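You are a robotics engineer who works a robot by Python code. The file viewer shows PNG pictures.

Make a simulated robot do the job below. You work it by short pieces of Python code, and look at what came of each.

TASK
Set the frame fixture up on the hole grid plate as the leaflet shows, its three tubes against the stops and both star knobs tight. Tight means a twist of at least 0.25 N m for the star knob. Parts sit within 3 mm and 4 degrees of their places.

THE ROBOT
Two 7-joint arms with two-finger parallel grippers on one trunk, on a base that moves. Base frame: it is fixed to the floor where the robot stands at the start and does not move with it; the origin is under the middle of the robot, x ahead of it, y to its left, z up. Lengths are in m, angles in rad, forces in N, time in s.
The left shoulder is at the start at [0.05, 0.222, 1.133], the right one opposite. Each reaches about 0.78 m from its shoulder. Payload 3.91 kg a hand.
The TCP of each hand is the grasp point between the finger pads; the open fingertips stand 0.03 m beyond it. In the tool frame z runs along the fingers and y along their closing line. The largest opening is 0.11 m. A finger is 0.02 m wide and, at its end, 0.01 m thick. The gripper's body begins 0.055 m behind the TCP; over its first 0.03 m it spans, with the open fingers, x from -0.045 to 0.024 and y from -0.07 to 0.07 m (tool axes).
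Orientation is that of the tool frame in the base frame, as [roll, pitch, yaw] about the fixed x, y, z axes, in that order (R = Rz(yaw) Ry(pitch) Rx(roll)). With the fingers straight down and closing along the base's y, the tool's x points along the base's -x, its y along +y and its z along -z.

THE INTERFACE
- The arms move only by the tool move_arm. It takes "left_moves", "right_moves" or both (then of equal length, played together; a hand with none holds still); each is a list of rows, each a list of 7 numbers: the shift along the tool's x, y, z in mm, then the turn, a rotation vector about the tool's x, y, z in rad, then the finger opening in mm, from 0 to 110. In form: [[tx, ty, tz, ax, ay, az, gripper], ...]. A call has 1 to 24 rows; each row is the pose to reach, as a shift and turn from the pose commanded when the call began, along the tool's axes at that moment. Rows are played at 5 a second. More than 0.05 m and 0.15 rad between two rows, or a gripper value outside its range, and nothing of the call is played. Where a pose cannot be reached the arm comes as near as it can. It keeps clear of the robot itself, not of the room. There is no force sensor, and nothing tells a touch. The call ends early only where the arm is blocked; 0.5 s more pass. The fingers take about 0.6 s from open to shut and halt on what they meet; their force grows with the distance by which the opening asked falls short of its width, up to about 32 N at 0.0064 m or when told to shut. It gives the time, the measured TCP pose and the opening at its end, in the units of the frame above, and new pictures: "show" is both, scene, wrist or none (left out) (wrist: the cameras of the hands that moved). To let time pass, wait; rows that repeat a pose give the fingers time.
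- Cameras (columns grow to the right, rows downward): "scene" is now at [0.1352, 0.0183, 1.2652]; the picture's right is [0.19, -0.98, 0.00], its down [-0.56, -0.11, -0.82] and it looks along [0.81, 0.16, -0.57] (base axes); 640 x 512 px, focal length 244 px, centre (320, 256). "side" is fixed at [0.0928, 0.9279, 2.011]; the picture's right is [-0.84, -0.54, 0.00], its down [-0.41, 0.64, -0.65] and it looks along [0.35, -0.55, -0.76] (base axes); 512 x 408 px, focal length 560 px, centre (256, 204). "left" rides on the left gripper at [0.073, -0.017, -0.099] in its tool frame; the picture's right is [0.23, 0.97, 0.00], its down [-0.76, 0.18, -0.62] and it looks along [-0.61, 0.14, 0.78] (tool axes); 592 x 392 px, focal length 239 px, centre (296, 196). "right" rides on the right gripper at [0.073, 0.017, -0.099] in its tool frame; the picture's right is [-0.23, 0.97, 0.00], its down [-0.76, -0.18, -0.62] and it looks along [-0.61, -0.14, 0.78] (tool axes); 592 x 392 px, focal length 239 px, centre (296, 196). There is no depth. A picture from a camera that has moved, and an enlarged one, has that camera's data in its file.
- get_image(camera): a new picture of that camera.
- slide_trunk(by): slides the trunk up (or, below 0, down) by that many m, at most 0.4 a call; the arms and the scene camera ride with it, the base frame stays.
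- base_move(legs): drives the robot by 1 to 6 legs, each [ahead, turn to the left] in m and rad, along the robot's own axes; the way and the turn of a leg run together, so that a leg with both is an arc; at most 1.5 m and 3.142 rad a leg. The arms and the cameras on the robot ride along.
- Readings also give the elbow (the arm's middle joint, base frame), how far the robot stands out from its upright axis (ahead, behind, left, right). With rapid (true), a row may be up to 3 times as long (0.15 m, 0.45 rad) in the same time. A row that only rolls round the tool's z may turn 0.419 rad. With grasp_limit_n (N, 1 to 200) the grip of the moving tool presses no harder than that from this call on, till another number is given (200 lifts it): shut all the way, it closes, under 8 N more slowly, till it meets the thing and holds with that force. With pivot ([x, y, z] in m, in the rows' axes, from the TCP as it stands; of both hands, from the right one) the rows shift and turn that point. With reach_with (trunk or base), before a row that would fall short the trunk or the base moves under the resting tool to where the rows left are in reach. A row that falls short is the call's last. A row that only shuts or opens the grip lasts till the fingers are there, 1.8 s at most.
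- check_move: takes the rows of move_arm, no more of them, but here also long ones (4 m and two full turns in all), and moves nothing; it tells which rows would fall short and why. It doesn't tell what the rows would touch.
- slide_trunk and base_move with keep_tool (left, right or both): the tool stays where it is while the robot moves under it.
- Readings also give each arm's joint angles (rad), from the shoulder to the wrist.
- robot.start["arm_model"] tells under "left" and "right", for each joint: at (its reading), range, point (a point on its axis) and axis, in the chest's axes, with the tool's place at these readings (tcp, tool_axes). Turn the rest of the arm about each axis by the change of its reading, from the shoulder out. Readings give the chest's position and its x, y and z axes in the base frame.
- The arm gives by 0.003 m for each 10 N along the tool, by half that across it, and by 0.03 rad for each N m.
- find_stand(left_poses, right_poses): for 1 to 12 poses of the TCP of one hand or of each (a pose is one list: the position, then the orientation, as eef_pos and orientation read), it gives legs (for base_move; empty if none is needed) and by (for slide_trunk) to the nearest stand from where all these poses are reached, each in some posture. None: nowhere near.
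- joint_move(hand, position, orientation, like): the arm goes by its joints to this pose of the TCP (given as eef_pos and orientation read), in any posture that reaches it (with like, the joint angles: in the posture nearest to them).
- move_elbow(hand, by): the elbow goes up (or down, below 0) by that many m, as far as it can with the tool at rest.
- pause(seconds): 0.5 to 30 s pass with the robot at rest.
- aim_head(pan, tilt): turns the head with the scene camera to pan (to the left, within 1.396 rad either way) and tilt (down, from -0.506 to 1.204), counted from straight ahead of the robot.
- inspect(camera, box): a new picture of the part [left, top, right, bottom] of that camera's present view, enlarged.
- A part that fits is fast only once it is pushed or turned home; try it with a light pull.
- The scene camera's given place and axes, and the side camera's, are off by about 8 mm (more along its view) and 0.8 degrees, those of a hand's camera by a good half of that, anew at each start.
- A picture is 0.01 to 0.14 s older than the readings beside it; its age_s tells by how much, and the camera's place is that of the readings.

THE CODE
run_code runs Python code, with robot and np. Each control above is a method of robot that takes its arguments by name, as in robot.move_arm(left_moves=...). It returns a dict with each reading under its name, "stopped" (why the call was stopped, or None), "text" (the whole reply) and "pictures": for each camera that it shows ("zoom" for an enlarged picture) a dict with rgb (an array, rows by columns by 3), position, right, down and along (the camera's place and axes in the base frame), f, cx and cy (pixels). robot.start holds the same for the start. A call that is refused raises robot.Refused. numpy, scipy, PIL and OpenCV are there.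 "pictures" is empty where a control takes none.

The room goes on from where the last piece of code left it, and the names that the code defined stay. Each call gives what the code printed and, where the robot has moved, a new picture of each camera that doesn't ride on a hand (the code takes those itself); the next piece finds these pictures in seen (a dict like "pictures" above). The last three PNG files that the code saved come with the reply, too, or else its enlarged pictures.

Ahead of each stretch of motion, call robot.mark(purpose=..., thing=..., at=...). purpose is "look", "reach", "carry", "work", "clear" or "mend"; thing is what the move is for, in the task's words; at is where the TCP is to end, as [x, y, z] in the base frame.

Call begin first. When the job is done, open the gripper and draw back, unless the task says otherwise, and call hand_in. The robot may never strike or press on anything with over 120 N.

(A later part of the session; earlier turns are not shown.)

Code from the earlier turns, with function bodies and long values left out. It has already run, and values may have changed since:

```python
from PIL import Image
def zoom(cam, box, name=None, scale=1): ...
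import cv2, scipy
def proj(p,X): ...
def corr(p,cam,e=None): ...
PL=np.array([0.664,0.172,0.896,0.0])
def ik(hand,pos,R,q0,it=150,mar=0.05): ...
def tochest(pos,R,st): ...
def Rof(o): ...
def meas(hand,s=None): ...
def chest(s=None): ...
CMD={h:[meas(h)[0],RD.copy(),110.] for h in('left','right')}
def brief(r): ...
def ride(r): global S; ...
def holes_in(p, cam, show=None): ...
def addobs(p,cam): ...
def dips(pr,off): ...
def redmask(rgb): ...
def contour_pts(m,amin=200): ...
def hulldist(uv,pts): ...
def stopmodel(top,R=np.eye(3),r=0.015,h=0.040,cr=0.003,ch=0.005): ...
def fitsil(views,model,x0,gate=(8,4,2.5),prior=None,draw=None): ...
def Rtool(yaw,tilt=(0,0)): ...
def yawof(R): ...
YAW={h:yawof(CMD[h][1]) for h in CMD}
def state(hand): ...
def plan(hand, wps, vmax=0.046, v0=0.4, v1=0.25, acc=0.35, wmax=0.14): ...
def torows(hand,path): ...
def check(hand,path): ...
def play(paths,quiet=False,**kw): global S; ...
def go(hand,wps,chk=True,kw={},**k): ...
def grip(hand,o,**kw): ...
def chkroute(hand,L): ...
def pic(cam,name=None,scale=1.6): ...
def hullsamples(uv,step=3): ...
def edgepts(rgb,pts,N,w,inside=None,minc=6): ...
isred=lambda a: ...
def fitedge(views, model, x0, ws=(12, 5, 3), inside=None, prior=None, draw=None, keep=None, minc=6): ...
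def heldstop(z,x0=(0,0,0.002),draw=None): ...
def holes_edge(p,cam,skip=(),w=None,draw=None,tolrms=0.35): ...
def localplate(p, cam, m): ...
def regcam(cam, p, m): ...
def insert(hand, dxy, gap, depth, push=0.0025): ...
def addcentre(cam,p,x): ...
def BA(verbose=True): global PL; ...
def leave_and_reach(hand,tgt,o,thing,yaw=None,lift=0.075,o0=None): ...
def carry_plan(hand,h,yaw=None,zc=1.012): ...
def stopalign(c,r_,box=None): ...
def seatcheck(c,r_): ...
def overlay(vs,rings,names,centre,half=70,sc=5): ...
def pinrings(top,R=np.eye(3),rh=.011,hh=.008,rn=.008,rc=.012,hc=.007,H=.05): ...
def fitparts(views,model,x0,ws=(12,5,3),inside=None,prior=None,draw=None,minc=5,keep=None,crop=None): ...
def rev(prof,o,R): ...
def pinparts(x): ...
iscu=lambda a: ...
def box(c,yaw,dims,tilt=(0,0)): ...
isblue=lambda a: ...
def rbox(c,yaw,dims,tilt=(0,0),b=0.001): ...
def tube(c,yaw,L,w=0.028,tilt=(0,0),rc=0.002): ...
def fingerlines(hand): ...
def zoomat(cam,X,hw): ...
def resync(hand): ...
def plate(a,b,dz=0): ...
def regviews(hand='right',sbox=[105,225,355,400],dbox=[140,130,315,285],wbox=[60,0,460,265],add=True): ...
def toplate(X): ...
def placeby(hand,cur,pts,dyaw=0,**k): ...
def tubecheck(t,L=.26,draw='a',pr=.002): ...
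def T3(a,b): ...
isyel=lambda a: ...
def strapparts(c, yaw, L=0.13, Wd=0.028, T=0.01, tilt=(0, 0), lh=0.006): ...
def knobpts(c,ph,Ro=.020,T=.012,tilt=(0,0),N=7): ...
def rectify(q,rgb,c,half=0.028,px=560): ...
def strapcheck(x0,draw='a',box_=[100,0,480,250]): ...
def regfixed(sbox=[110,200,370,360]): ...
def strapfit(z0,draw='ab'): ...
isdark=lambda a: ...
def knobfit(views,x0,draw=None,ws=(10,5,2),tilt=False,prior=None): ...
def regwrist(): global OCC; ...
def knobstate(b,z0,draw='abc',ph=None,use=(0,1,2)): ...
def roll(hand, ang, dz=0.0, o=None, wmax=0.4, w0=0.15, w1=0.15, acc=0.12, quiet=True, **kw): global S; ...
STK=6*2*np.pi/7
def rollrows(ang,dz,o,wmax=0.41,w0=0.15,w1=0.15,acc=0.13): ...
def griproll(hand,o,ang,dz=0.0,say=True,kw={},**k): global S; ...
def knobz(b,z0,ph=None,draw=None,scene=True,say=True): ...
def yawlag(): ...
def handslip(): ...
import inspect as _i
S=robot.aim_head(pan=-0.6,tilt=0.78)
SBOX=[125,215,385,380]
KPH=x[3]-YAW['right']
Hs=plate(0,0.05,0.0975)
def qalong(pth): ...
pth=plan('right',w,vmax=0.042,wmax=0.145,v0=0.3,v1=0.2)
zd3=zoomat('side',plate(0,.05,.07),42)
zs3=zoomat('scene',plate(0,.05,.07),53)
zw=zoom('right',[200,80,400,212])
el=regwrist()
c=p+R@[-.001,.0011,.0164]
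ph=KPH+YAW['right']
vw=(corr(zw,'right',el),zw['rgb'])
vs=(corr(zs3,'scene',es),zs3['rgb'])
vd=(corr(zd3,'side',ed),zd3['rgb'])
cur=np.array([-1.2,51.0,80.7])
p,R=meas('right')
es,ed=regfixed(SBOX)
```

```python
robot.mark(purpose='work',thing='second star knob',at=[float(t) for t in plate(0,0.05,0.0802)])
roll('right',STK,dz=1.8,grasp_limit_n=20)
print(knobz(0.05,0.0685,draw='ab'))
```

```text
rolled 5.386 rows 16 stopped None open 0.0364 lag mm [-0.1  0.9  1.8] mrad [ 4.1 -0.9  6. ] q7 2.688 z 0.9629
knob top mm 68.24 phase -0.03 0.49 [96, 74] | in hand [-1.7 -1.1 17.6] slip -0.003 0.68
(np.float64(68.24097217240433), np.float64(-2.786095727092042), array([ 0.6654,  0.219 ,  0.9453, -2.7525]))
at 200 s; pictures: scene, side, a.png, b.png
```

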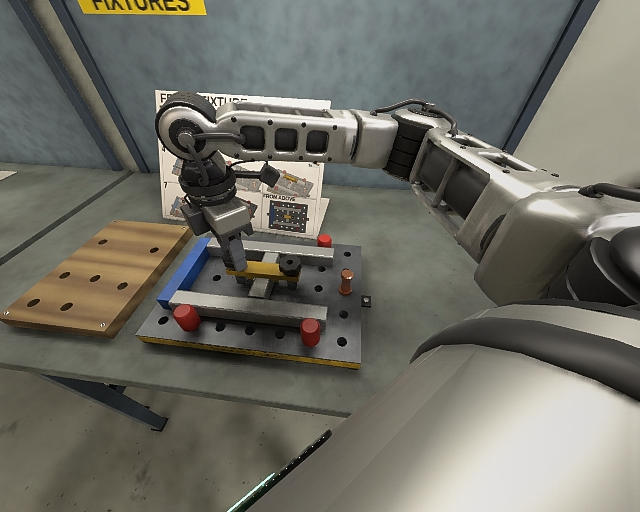

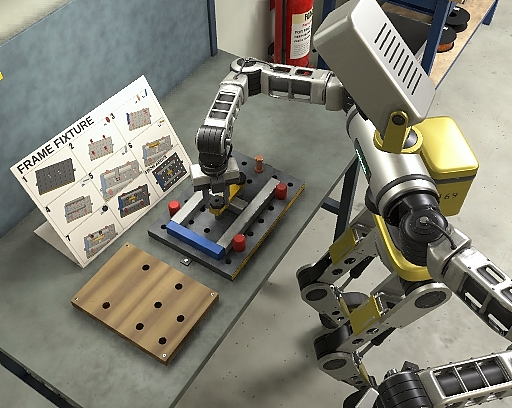

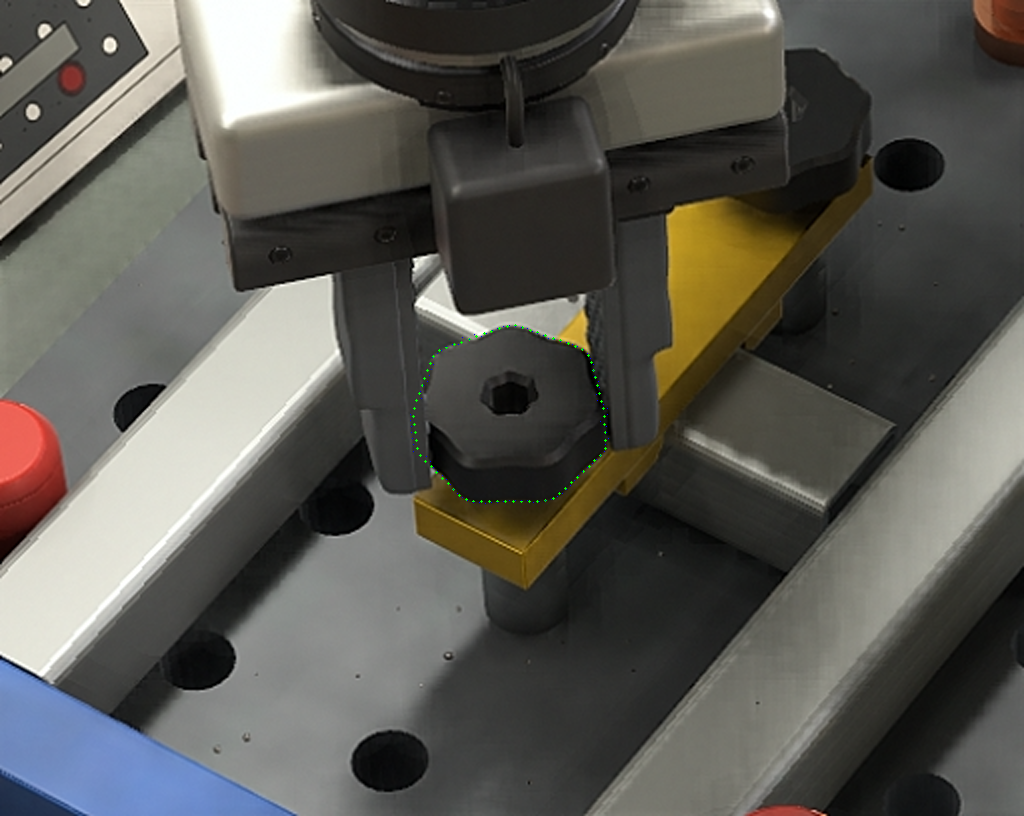

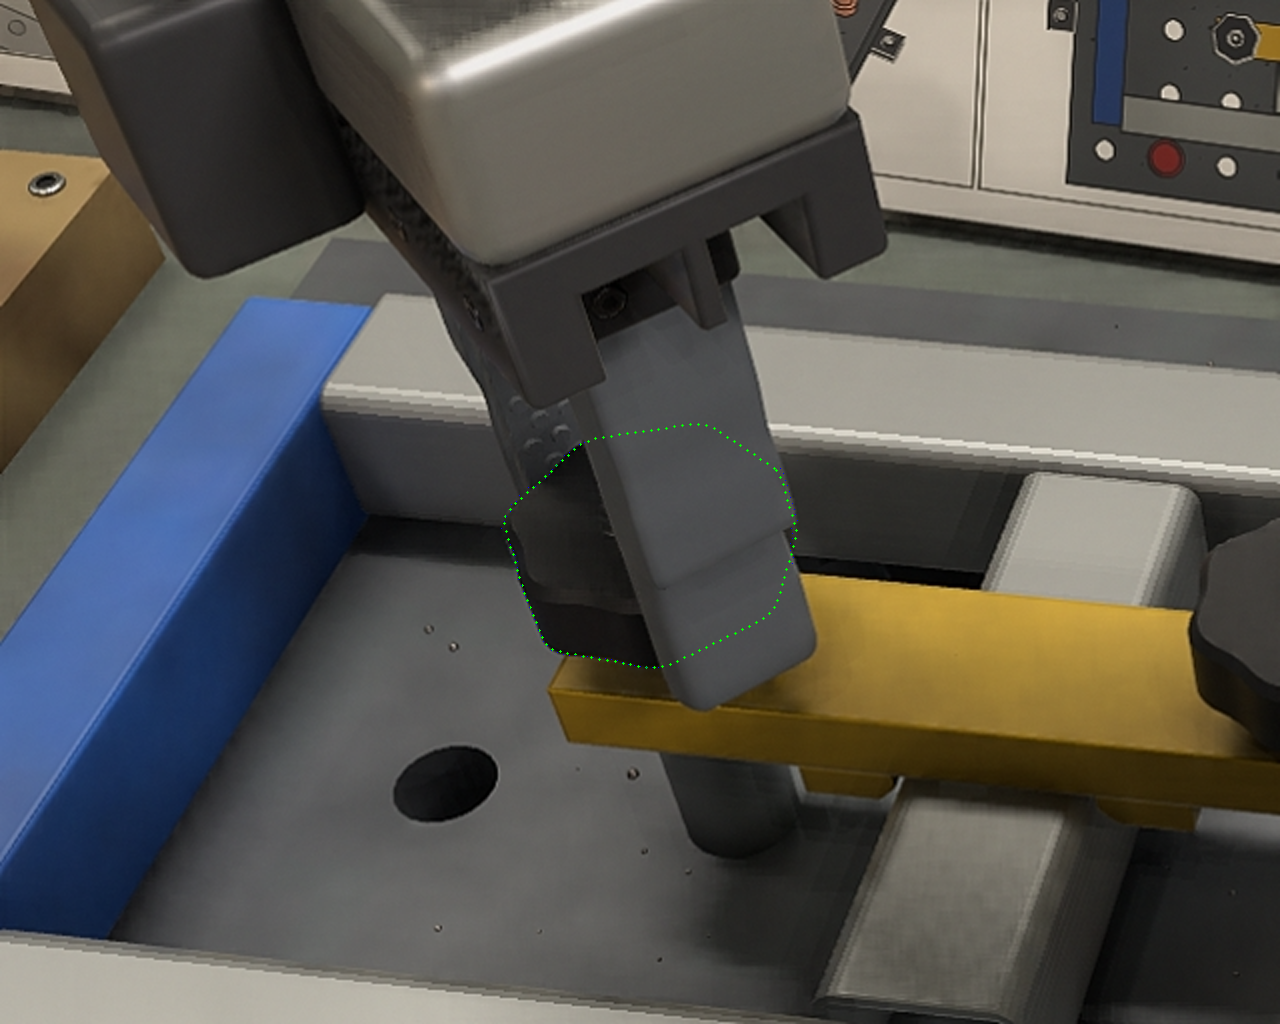

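```python
griproll('right',52,-STK,dz=-0.8,w0=.25,w1=.2,acc=.16)
print(knobz(0.05,0.0683)[0],yawlag())
griproll('right',0,STK,dz=1.07)
z2=knobz(0.05,0.0672)[0]
if 66.7<z2<67.7:
    griproll('right',52,-STK,w0=.25,w1=.2,acc=.16)
    griproll('right',0,STK,dz=1.07)
    z3=knobz(0.05,0.0661,draw='ab')[0]
```

```text
rolled -5.386 stopped None open 0.0525 lag mm [-0.5 -0.3  0.1] mrad [-0.8  1.7  5.6] q7 -2.7 z 0.962
knob top mm 68.32 phase -0.005 0.54 [84, 114] | in hand [-1.2  0.7 14. ] slip -0.01 0.39
68.32245319642428 5.591770590987627
rolled 5.386 stopped None open 0.0365 lag mm [-0.6  1.4 -0.4] mrad [ 4.1 -1.   1. ] q7 2.693 z 0.9604
knob top mm 67.15 phase -0.027 0.59 [95, 74] | in hand [-0.7 -1.2 16.7] slip -0.002 0.69
rolled -5.386 stopped None open 0.0523 lag mm [-0.7  1.1 -0.5] mrad [-0.5  6.7  6.6] q7 -2.7 z 0.9603
rolled 5.386 stopped None open 0.0364 lag mm [ 0.9  1.5 -0.5] mrad [ 2.6  1.8 -0. ] q7 2.691 z 0.9592
knob top mm 66.14 phase -0.03 0.6 [96, 73] | in hand [-1.3 -0.1 15.5] slip -0.005 0.63
at 217 s; pictures: scene, side, a.png, b.png
```

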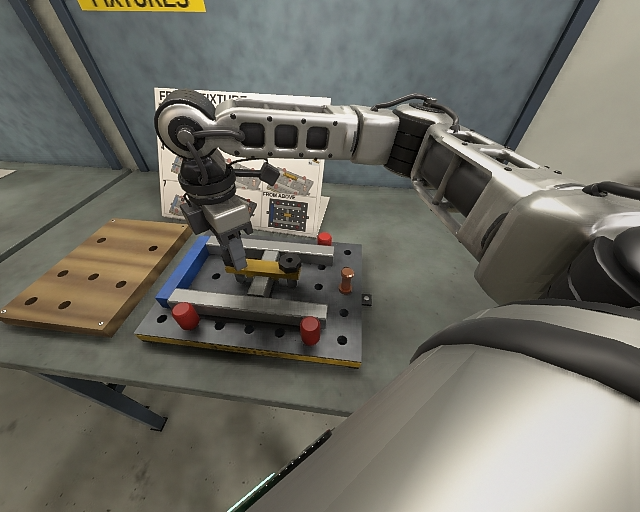

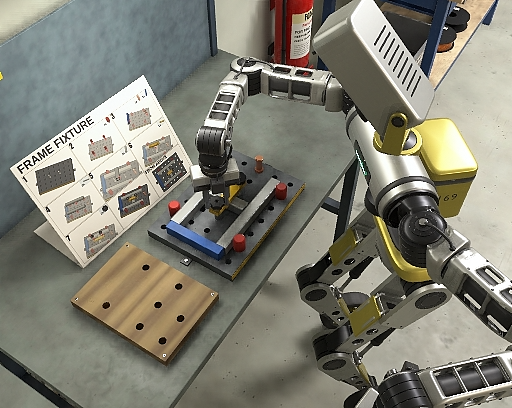

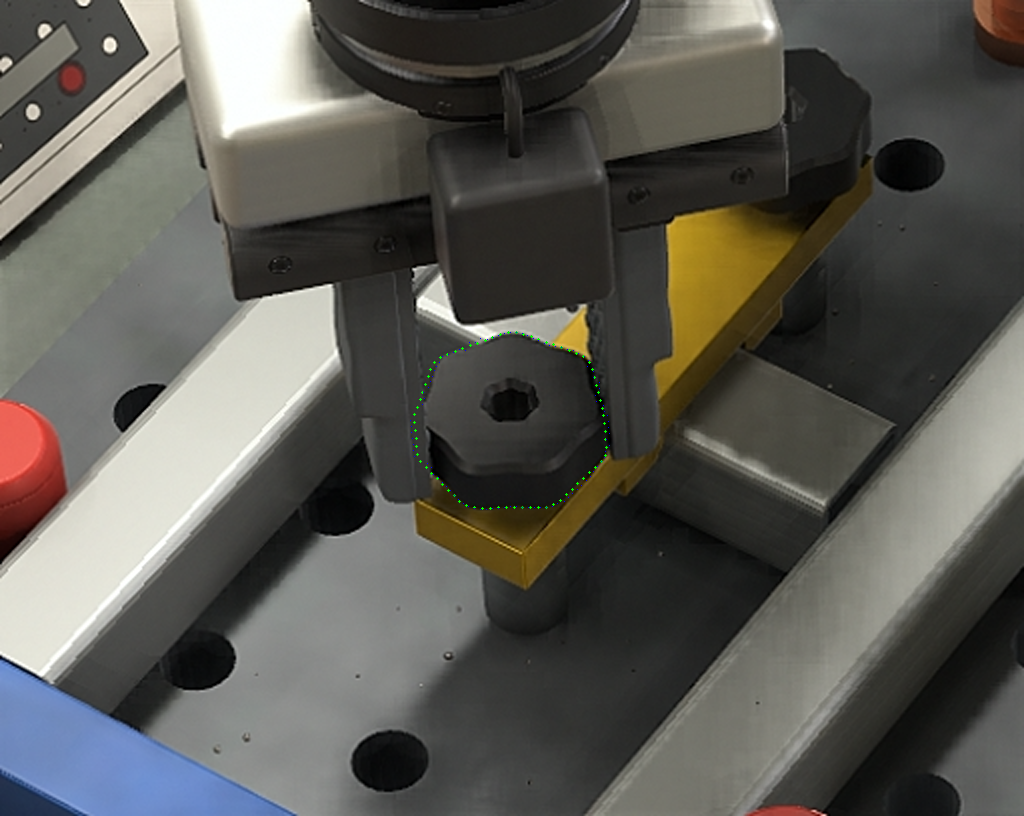

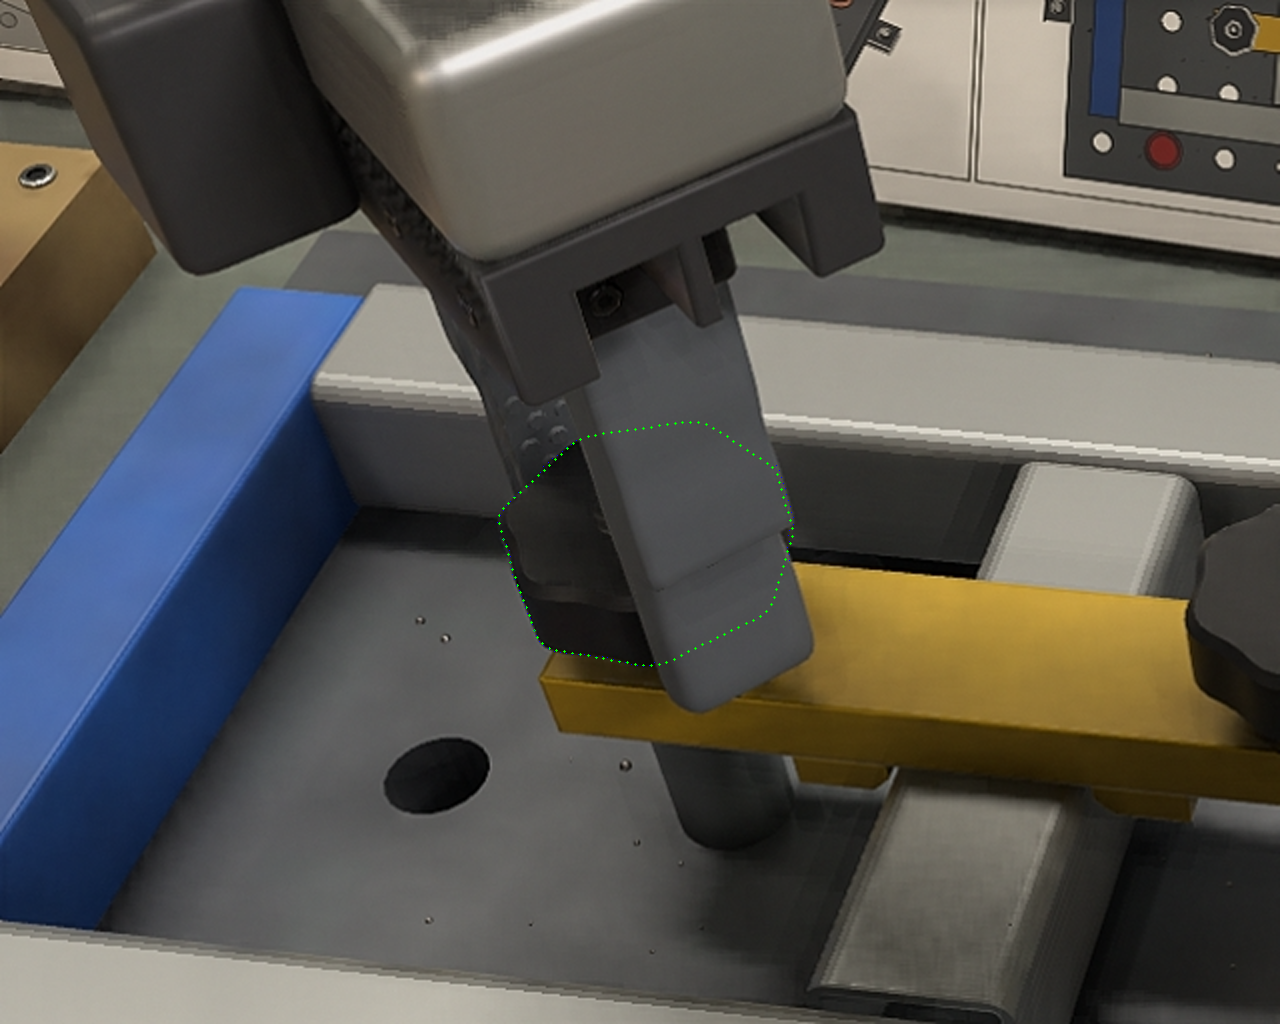

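```python
griproll('right',52,-STK,w0=.25,w1=.2,acc=.16)
griproll('right',0,STK+0.1,dz=1.09)
z4=knobz(0.05,0.065)[0]
if z4>64.75 and yawlag()<9:
    griproll('right',52,-STK,w0=.25,w1=.2,acc=.16);print('open lag',yawlag())
    griproll('right',0,3.6,dz=0.72)
    print(knobz(0.05,0.0644,draw='ab')[0],yawlag())
```

```text
rolled -5.386 stopped None open 0.0523 lag mm [ 0.5  1.5 -0.7] mrad [-0.9  0.7  5.6] q7 -2.698 z 0.959
rolled 5.486 stopped None open 0.0364 lag mm [ 0.2  1.1 -0.7] mrad [6.5 4.9 1. ] q7 2.793 z 0.9579
knob top mm 65.05 phase -0.027 0.47 [94, 78] | in hand [-1.4 -0.2 15.8] slip 0.0 0.61
rolled -5.386 stopped None open 0.0525 lag mm [ 0.4  1.3 -0.5] mrad [-2.1  5.   5.6] q7 -2.601 z 0.9581
open lag 5.585493887072122
rolled 3.6 stopped None open 0.0364 lag mm [ 0.7  2.5 -0.5] mrad [ 3.8  1.7 -1.6] q7 1.011 z 0.9574
knob top mm 64.51 phase 0.005 0.54 [64, 96] | in hand [-1.4 -1.6 14. ] slip -0.003 0.73
64.50720975512236 -1.5891347719329925
at 233 s; pictures: scene, side, a.png, b.png
```

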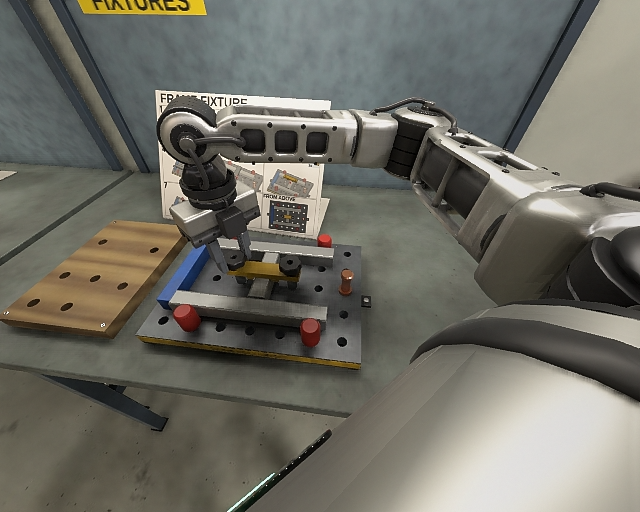

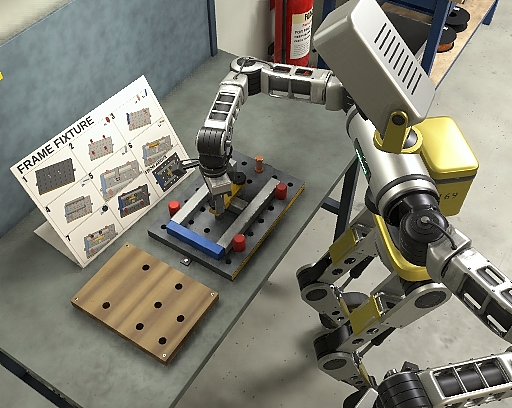

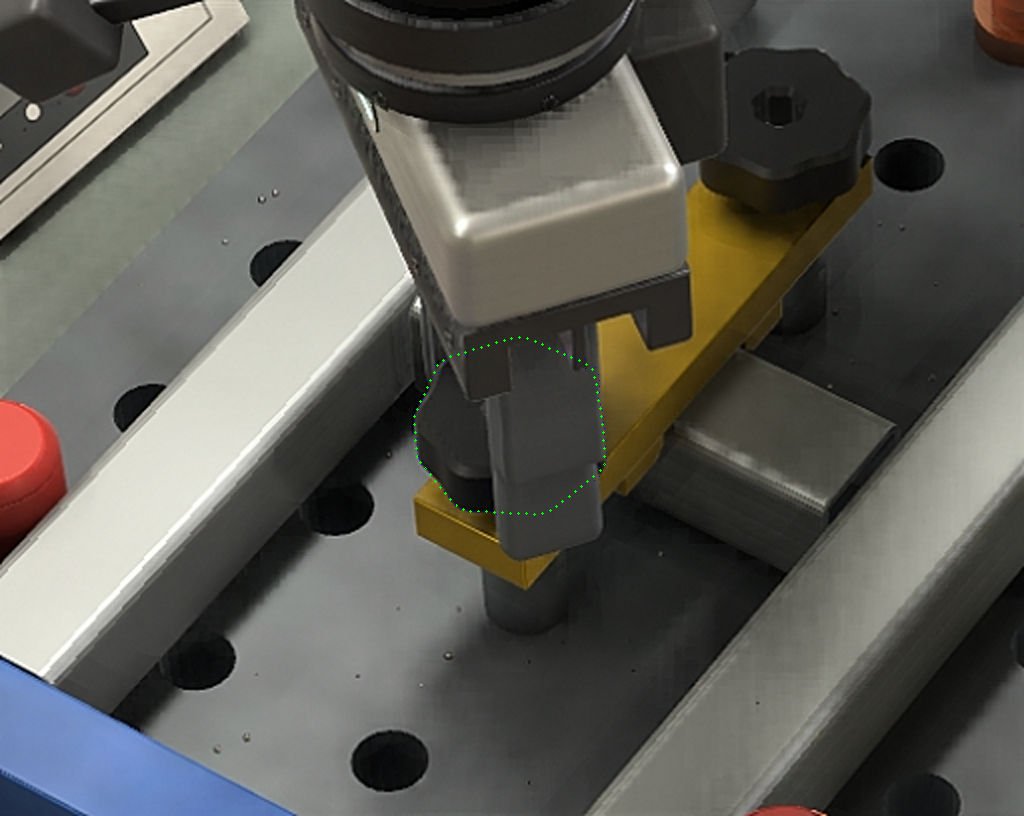

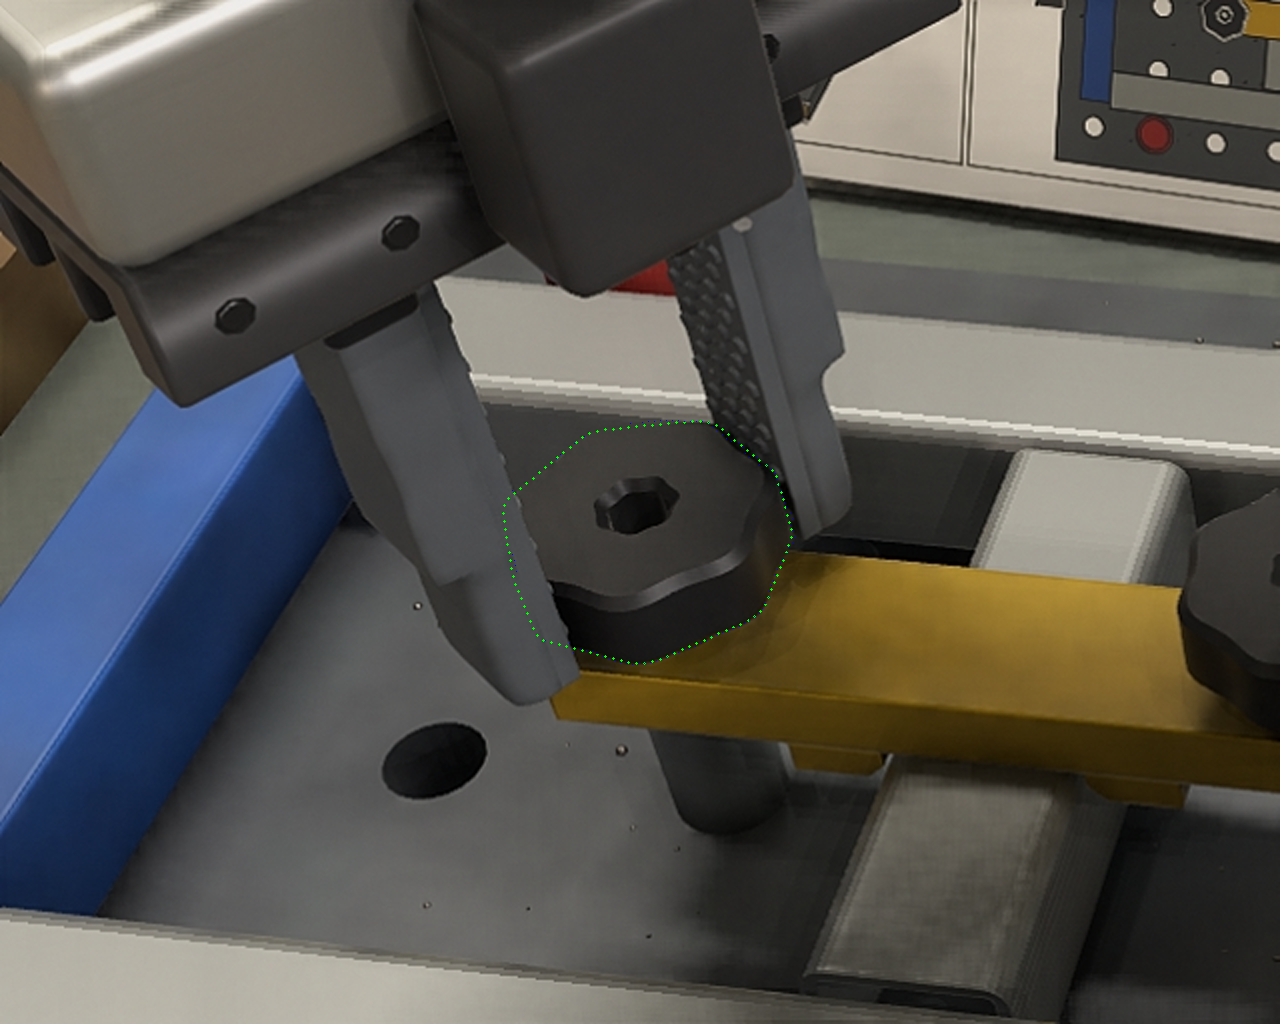

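```python
for a_,dz_ in((0.8,0.14),(0.6,0.08),(0.48,0.05)):
    roll('right',a_,dz=dz_,w0=.15,w1=.1,wmax=.25,grasp_limit_n=32)
    print('lag',round(yawlag(),1),'slip',handslip())
    if yawlag()>=17 or S['stopped']:break
```

```text
rolled 0.8 rows 5 stopped None open 0.0364 lag mm [ 0.7  2.3 -0.5] mrad [ 5.6  0.8 10.4] q7 1.799 z 0.9573
lag 10.4 slip (np.float64(-0.01675993102416684), 0.68)
rolled 0.6 rows 4 stopped None open 0.0364 lag mm [ 0.7  2.2 -0.4] mrad [ 5.1 -0.2 14.4] q7 2.395 z 0.9573
lag 14.4 slip (np.float64(0.0019140080300141804), 0.8)
rolled 0.48 rows 4 stopped None open 0.0365 lag mm [-0.4  1.3  0.9] mrad [ 4.9  0.3 17.4] q7 2.871 z 0.9585
lag 17.4 slip (np.float64(0.019271023473646398), 0.69)
at 236 s; pictures: scene, side, 583_zoom.png, 585_zoom.png, 587_zoom.png
```

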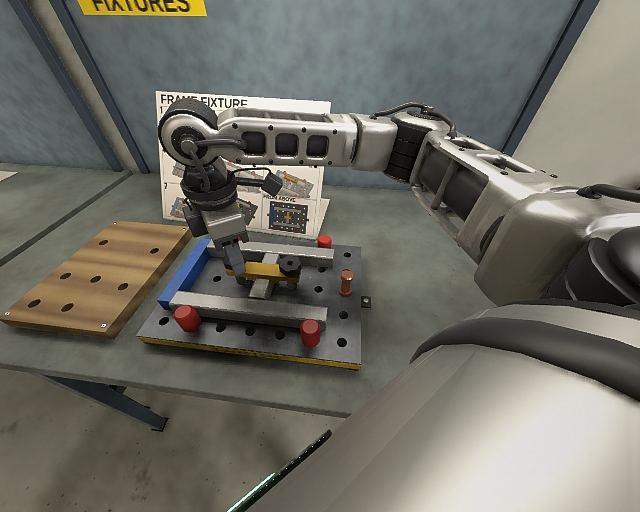

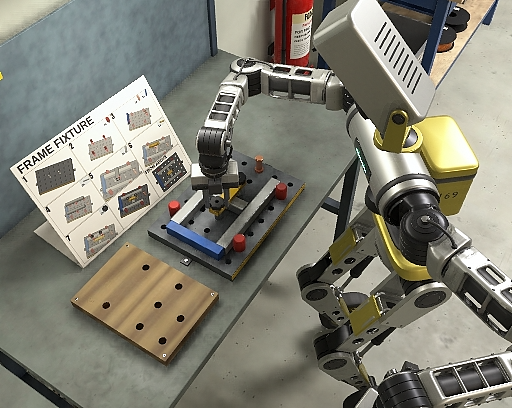

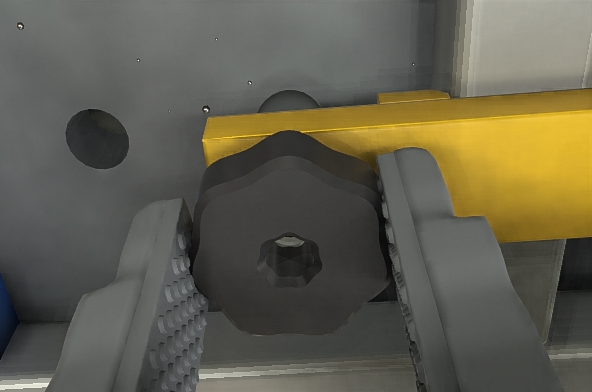

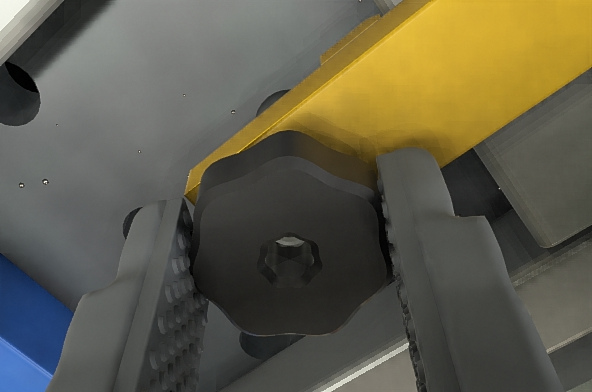

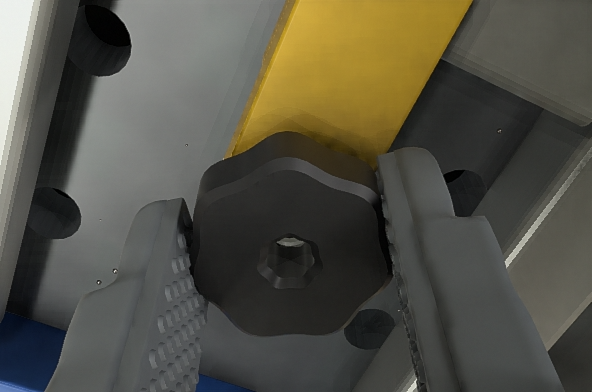

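```python
zg,phg,_=knobz(0.05,0.0642);l0=yawlag()
robot.mark(purpose='clear',thing='second star knob',at=[0.66,0.217,1.02])
grip('right',56,quiet=True,grasp_limit_n=200);l1=yawlag();print('lag gripping',l0,'open',l1,'N m',(l0-l1)/30)
zo,pho,_=knobz(0.05,0.0642);print('phase change on release',pho-phg)
```

```text
knob top mm 64.24 phase 0.027 0.53 [98, 80] | in hand [-0.7 -0.6 16.8] slip 0.019 0.69
lag gripping 17.40212582903463 open 0.40723783844806144 N m 0.5664962663528856
knob top mm 64.21 phase 0.026 0.47 [99, 76] | in hand [-2.3 -0.8 17. ] slip 0.041 0.57
phase change on release -0.0016254351128068834
at 237 s; pictures: scene, side, 598_zoom.png, 600_zoom.png, 601_zoom.png
```

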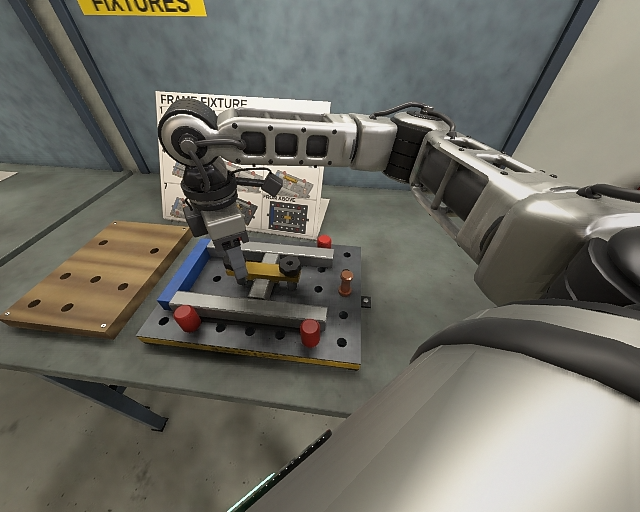

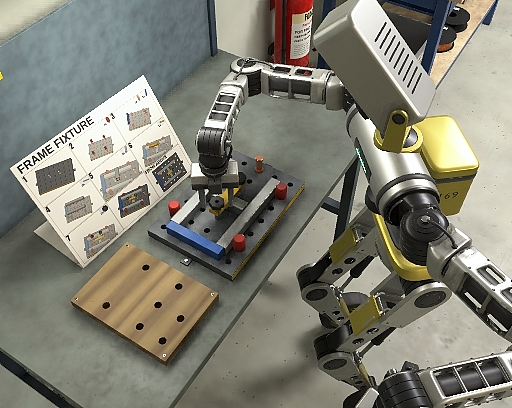

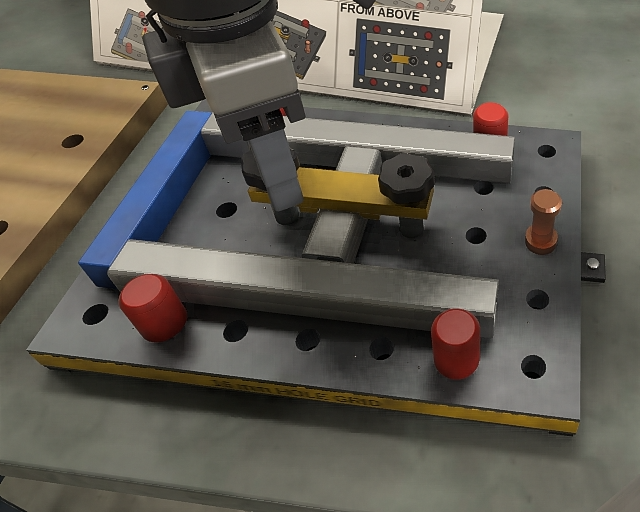

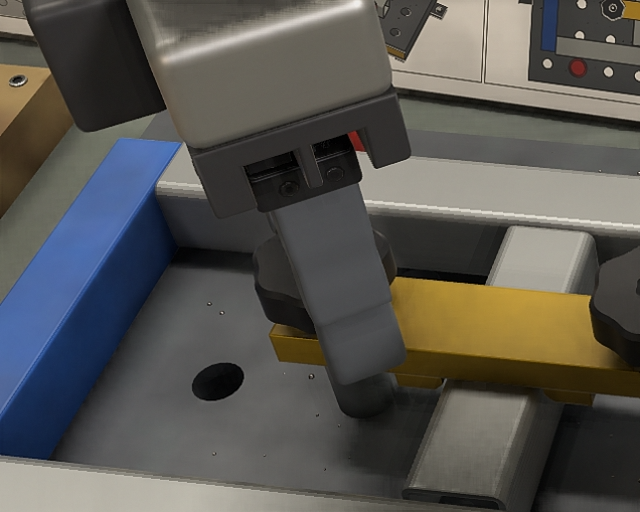

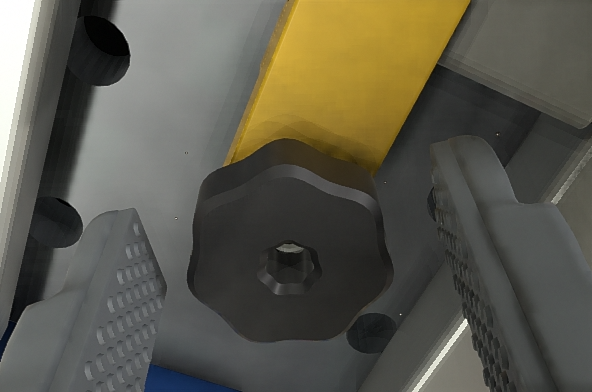

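```python
pe=[0.73,-0.07,1.04]
robot.mark(purpose='clear',thing='second star knob',at=pe)
p0=CMD['right'][0].copy()
go('right',[dict(p=[p0[0],p0[1],1.02],r=0.025),dict(p=pe,yaw=YAW['right']+0.3)],vmax=0.04,v0=0.35,v1=0.25)
es,ed=regfixed(SBOX)
zoom('scene',SBOX,'a.png',1.8);zoom('side',[140,140,315,285],'b.png',2)
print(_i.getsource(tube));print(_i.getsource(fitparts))
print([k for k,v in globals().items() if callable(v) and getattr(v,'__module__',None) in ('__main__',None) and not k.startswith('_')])
```

```text
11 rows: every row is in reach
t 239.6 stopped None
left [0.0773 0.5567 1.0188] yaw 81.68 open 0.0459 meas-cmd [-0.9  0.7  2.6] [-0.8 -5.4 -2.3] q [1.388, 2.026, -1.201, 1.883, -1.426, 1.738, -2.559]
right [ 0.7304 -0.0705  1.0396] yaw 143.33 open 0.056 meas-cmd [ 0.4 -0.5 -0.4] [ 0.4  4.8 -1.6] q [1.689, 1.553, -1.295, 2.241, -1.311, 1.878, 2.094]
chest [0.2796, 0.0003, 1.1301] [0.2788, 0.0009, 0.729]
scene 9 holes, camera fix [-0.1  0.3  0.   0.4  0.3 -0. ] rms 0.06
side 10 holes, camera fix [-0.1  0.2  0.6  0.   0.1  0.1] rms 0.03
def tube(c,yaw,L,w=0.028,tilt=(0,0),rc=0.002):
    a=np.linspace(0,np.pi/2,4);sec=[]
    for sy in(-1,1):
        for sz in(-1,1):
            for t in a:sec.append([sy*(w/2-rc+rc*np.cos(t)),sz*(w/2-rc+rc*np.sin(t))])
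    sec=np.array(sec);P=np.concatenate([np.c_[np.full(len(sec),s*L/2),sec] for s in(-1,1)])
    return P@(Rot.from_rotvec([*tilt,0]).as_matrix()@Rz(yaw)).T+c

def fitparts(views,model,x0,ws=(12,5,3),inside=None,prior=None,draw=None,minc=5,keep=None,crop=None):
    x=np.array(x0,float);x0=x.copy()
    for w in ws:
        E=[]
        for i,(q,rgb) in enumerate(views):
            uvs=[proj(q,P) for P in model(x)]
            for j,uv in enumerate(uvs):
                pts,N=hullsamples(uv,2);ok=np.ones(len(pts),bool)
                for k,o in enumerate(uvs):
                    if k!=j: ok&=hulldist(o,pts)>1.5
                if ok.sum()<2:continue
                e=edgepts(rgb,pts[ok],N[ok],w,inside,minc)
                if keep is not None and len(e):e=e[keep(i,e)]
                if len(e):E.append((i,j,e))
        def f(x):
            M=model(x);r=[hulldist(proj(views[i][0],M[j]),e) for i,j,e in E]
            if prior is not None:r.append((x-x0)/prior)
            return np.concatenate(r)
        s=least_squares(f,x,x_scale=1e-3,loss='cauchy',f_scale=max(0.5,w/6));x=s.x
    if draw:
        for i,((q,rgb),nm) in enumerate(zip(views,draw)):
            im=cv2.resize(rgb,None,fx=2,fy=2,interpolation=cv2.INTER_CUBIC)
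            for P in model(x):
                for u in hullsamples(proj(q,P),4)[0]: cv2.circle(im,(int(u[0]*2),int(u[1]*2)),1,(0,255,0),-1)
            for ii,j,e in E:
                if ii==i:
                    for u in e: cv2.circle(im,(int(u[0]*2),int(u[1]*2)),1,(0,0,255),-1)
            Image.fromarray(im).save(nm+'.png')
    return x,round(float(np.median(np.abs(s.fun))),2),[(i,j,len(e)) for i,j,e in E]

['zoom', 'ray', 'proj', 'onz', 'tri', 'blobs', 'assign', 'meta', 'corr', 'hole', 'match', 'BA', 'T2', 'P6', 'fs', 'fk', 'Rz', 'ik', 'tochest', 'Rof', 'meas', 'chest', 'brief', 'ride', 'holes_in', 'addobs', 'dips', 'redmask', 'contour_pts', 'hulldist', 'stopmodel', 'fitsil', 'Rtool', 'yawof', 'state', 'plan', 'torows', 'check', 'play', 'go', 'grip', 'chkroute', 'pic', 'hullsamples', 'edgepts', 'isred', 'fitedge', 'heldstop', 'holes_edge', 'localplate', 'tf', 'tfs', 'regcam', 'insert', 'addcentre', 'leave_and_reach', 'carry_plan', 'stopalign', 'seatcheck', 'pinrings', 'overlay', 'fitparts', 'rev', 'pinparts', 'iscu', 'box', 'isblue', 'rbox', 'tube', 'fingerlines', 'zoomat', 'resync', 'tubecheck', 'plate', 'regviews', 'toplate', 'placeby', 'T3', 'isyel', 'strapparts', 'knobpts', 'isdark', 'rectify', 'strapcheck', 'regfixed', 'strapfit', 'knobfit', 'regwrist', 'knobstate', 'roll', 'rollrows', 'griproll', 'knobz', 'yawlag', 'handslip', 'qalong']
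at 240 s; pictures: scene, side, a.png, b.png
```

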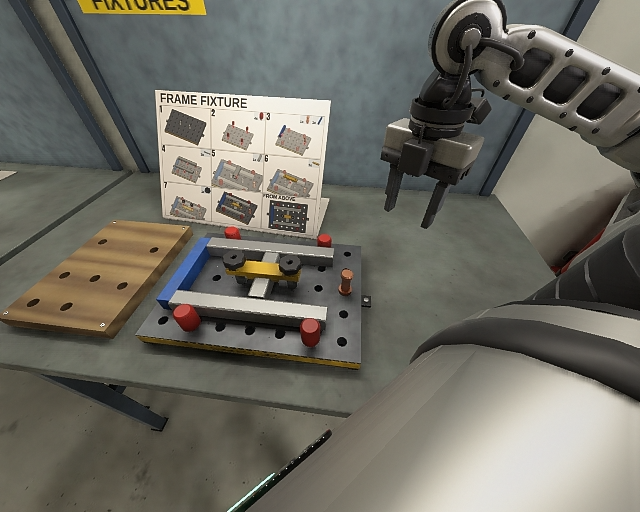

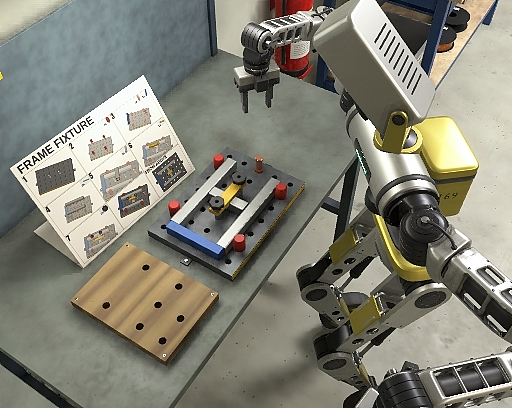

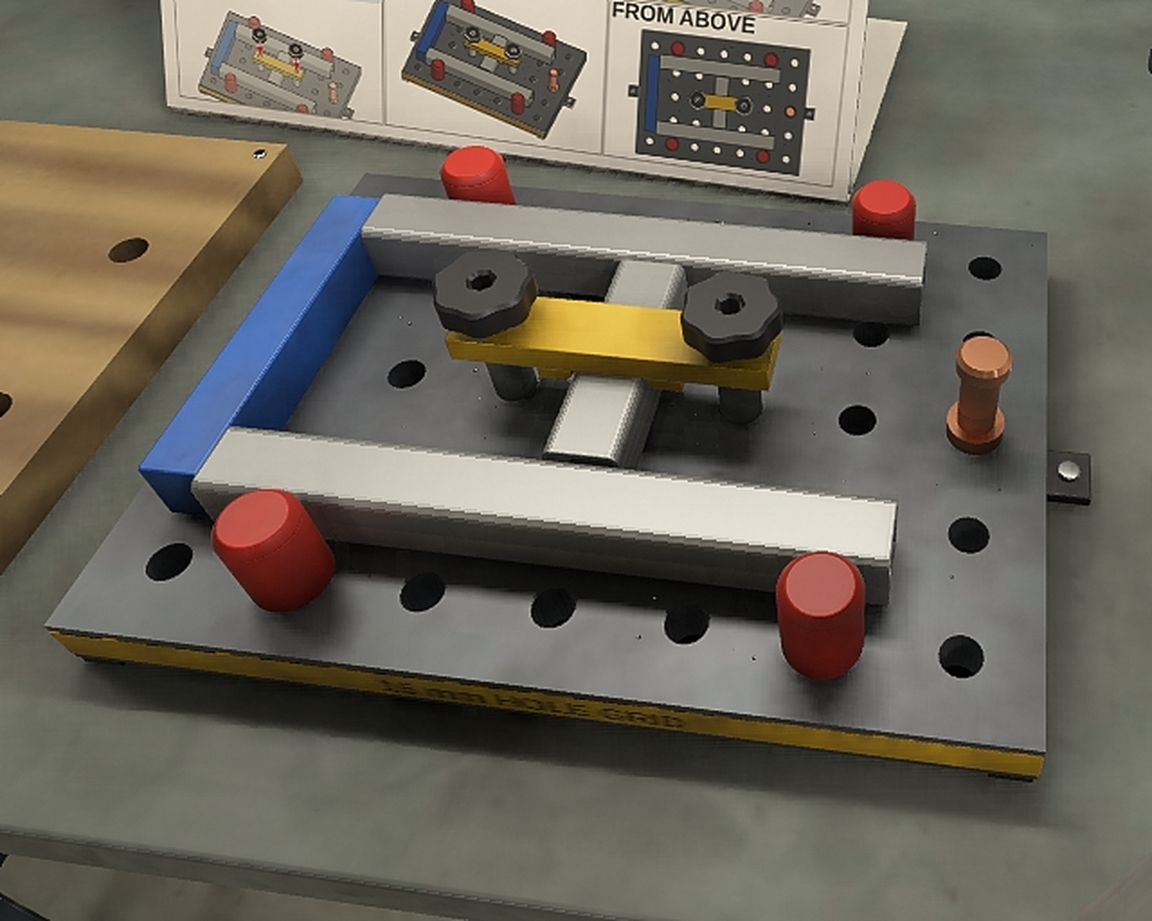

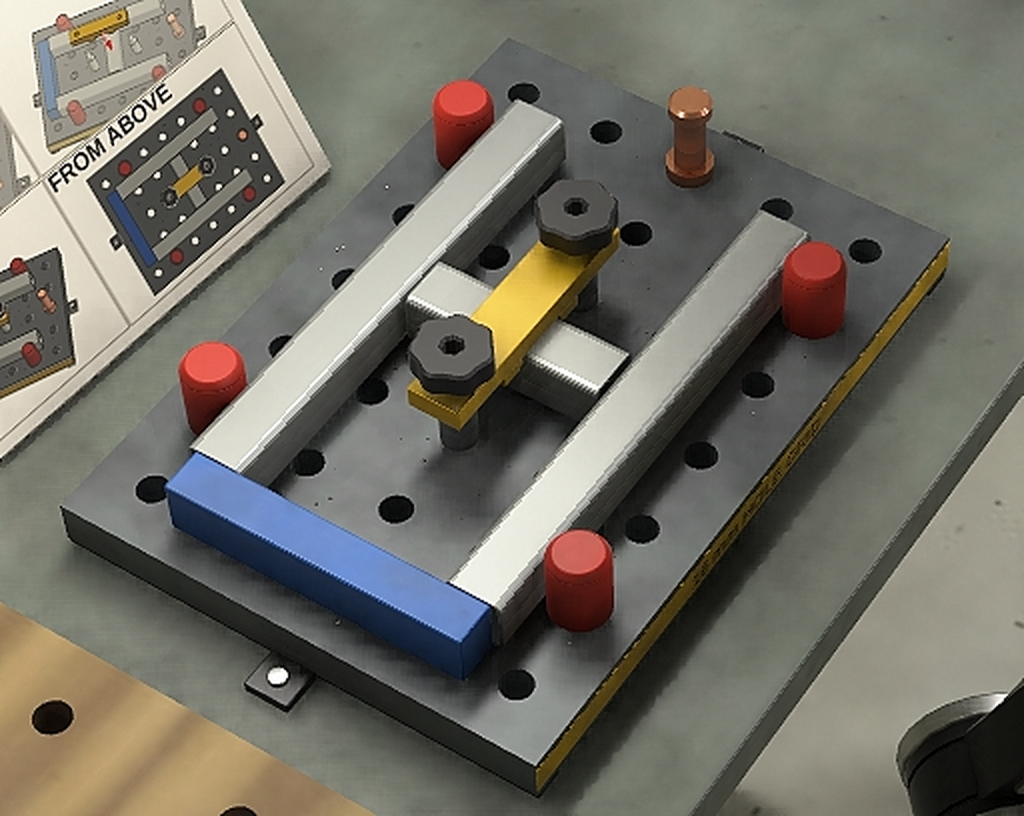

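```python
zs=zoom('scene',SBOX);zd=zoom('side',[140,140,315,285])
V=[(corr(zs,'scene',es),zs['rgb']),(corr(zd,'side',ed),zd['rgb'])]
for nm,a,b,yw_,L in(('far tube',.0701,.0082,np.pi/2,.26),('near tube',-.0702,.008,np.pi/2,.26),('cross tube',.0002,-.0003,0,.106)):
    x,e,n=fitedge(V,lambda x:tube(plate(x[0],x[1],.015),PL[3]+yw_+x[2],L,w=.03),[a,b,0],ws=(3,2),minc=5);print(nm,(x[:2]*1000).round(1),'deg',round(np.degrees(x[2]),2),e,n)
strapfit(.0421,draw=None)
for b in(-.05,.05):
    c=plate(0,b,.0642);zd3=zoomat('side',c,42);zs3=zoomat('scene',c,53);vk=[(corr(zs3,'scene',es),zs3['rgb']),(corr(zd3,'side',ed),zd3['rgb'])]
    rs=[knobfit(vk,[*c,p_],ws=(8,5,3,2)) for p_ in(0,.3,.6)];x,e,n=min(rs,key=lambda t:t[1]);print('knob',(toplate(x[:3])*1000).round(2),'phase',round(x[3]%(2*np.pi/7),3),e,n)
ims=[]
for qv,rgb in V:
    im=cv2.resize(rgb,None,fx=2,fy=2,interpolation=cv2.INTER_CUBIC)
    for a,b,yw_,L in((.07,.008,np.pi/2,.26),(-.07,.008,np.pi/2,.26),(0,0,0,.106)):
        for u in hullsamples(proj(qv,tube(plate(a,b,.015),PL[3]+yw_,L,w=.03)),4)[0]:cv2.circle(im,(int(u[0]*2),int(u[1]*2)),1,(0,255,0),-1)
    ims.append(im)
Image.fromarray(ims[0]).save('a.png');Image.fromarray(ims[1]).save('b.png')
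zoom('scene',[255,190,322,243],'c.png',1.6)
```

```text
far tube [68.9  8.7] deg -0.04 0.68 [216, 168]
near tube [-69.4   8. ] deg -0.03 1.67 [261, 165]
cross tube [3.4 0.3] deg 1.66 1.01 [80, 74]
0.18 [(0, 0, 252), (1, 0, 190)] plate mm [ 0.95  0.14 42.01] yaw err -0.0011 tilt [0.001  0.0057]
knob [ -0.15 -49.96  64.46] phase 0.32 0.38 [132, 91]
knob [-0.2  50.05 64.46] phase 0.676 0.29 [135, 99]
at 240 s; pictures: a.png, b.png, c.png
```

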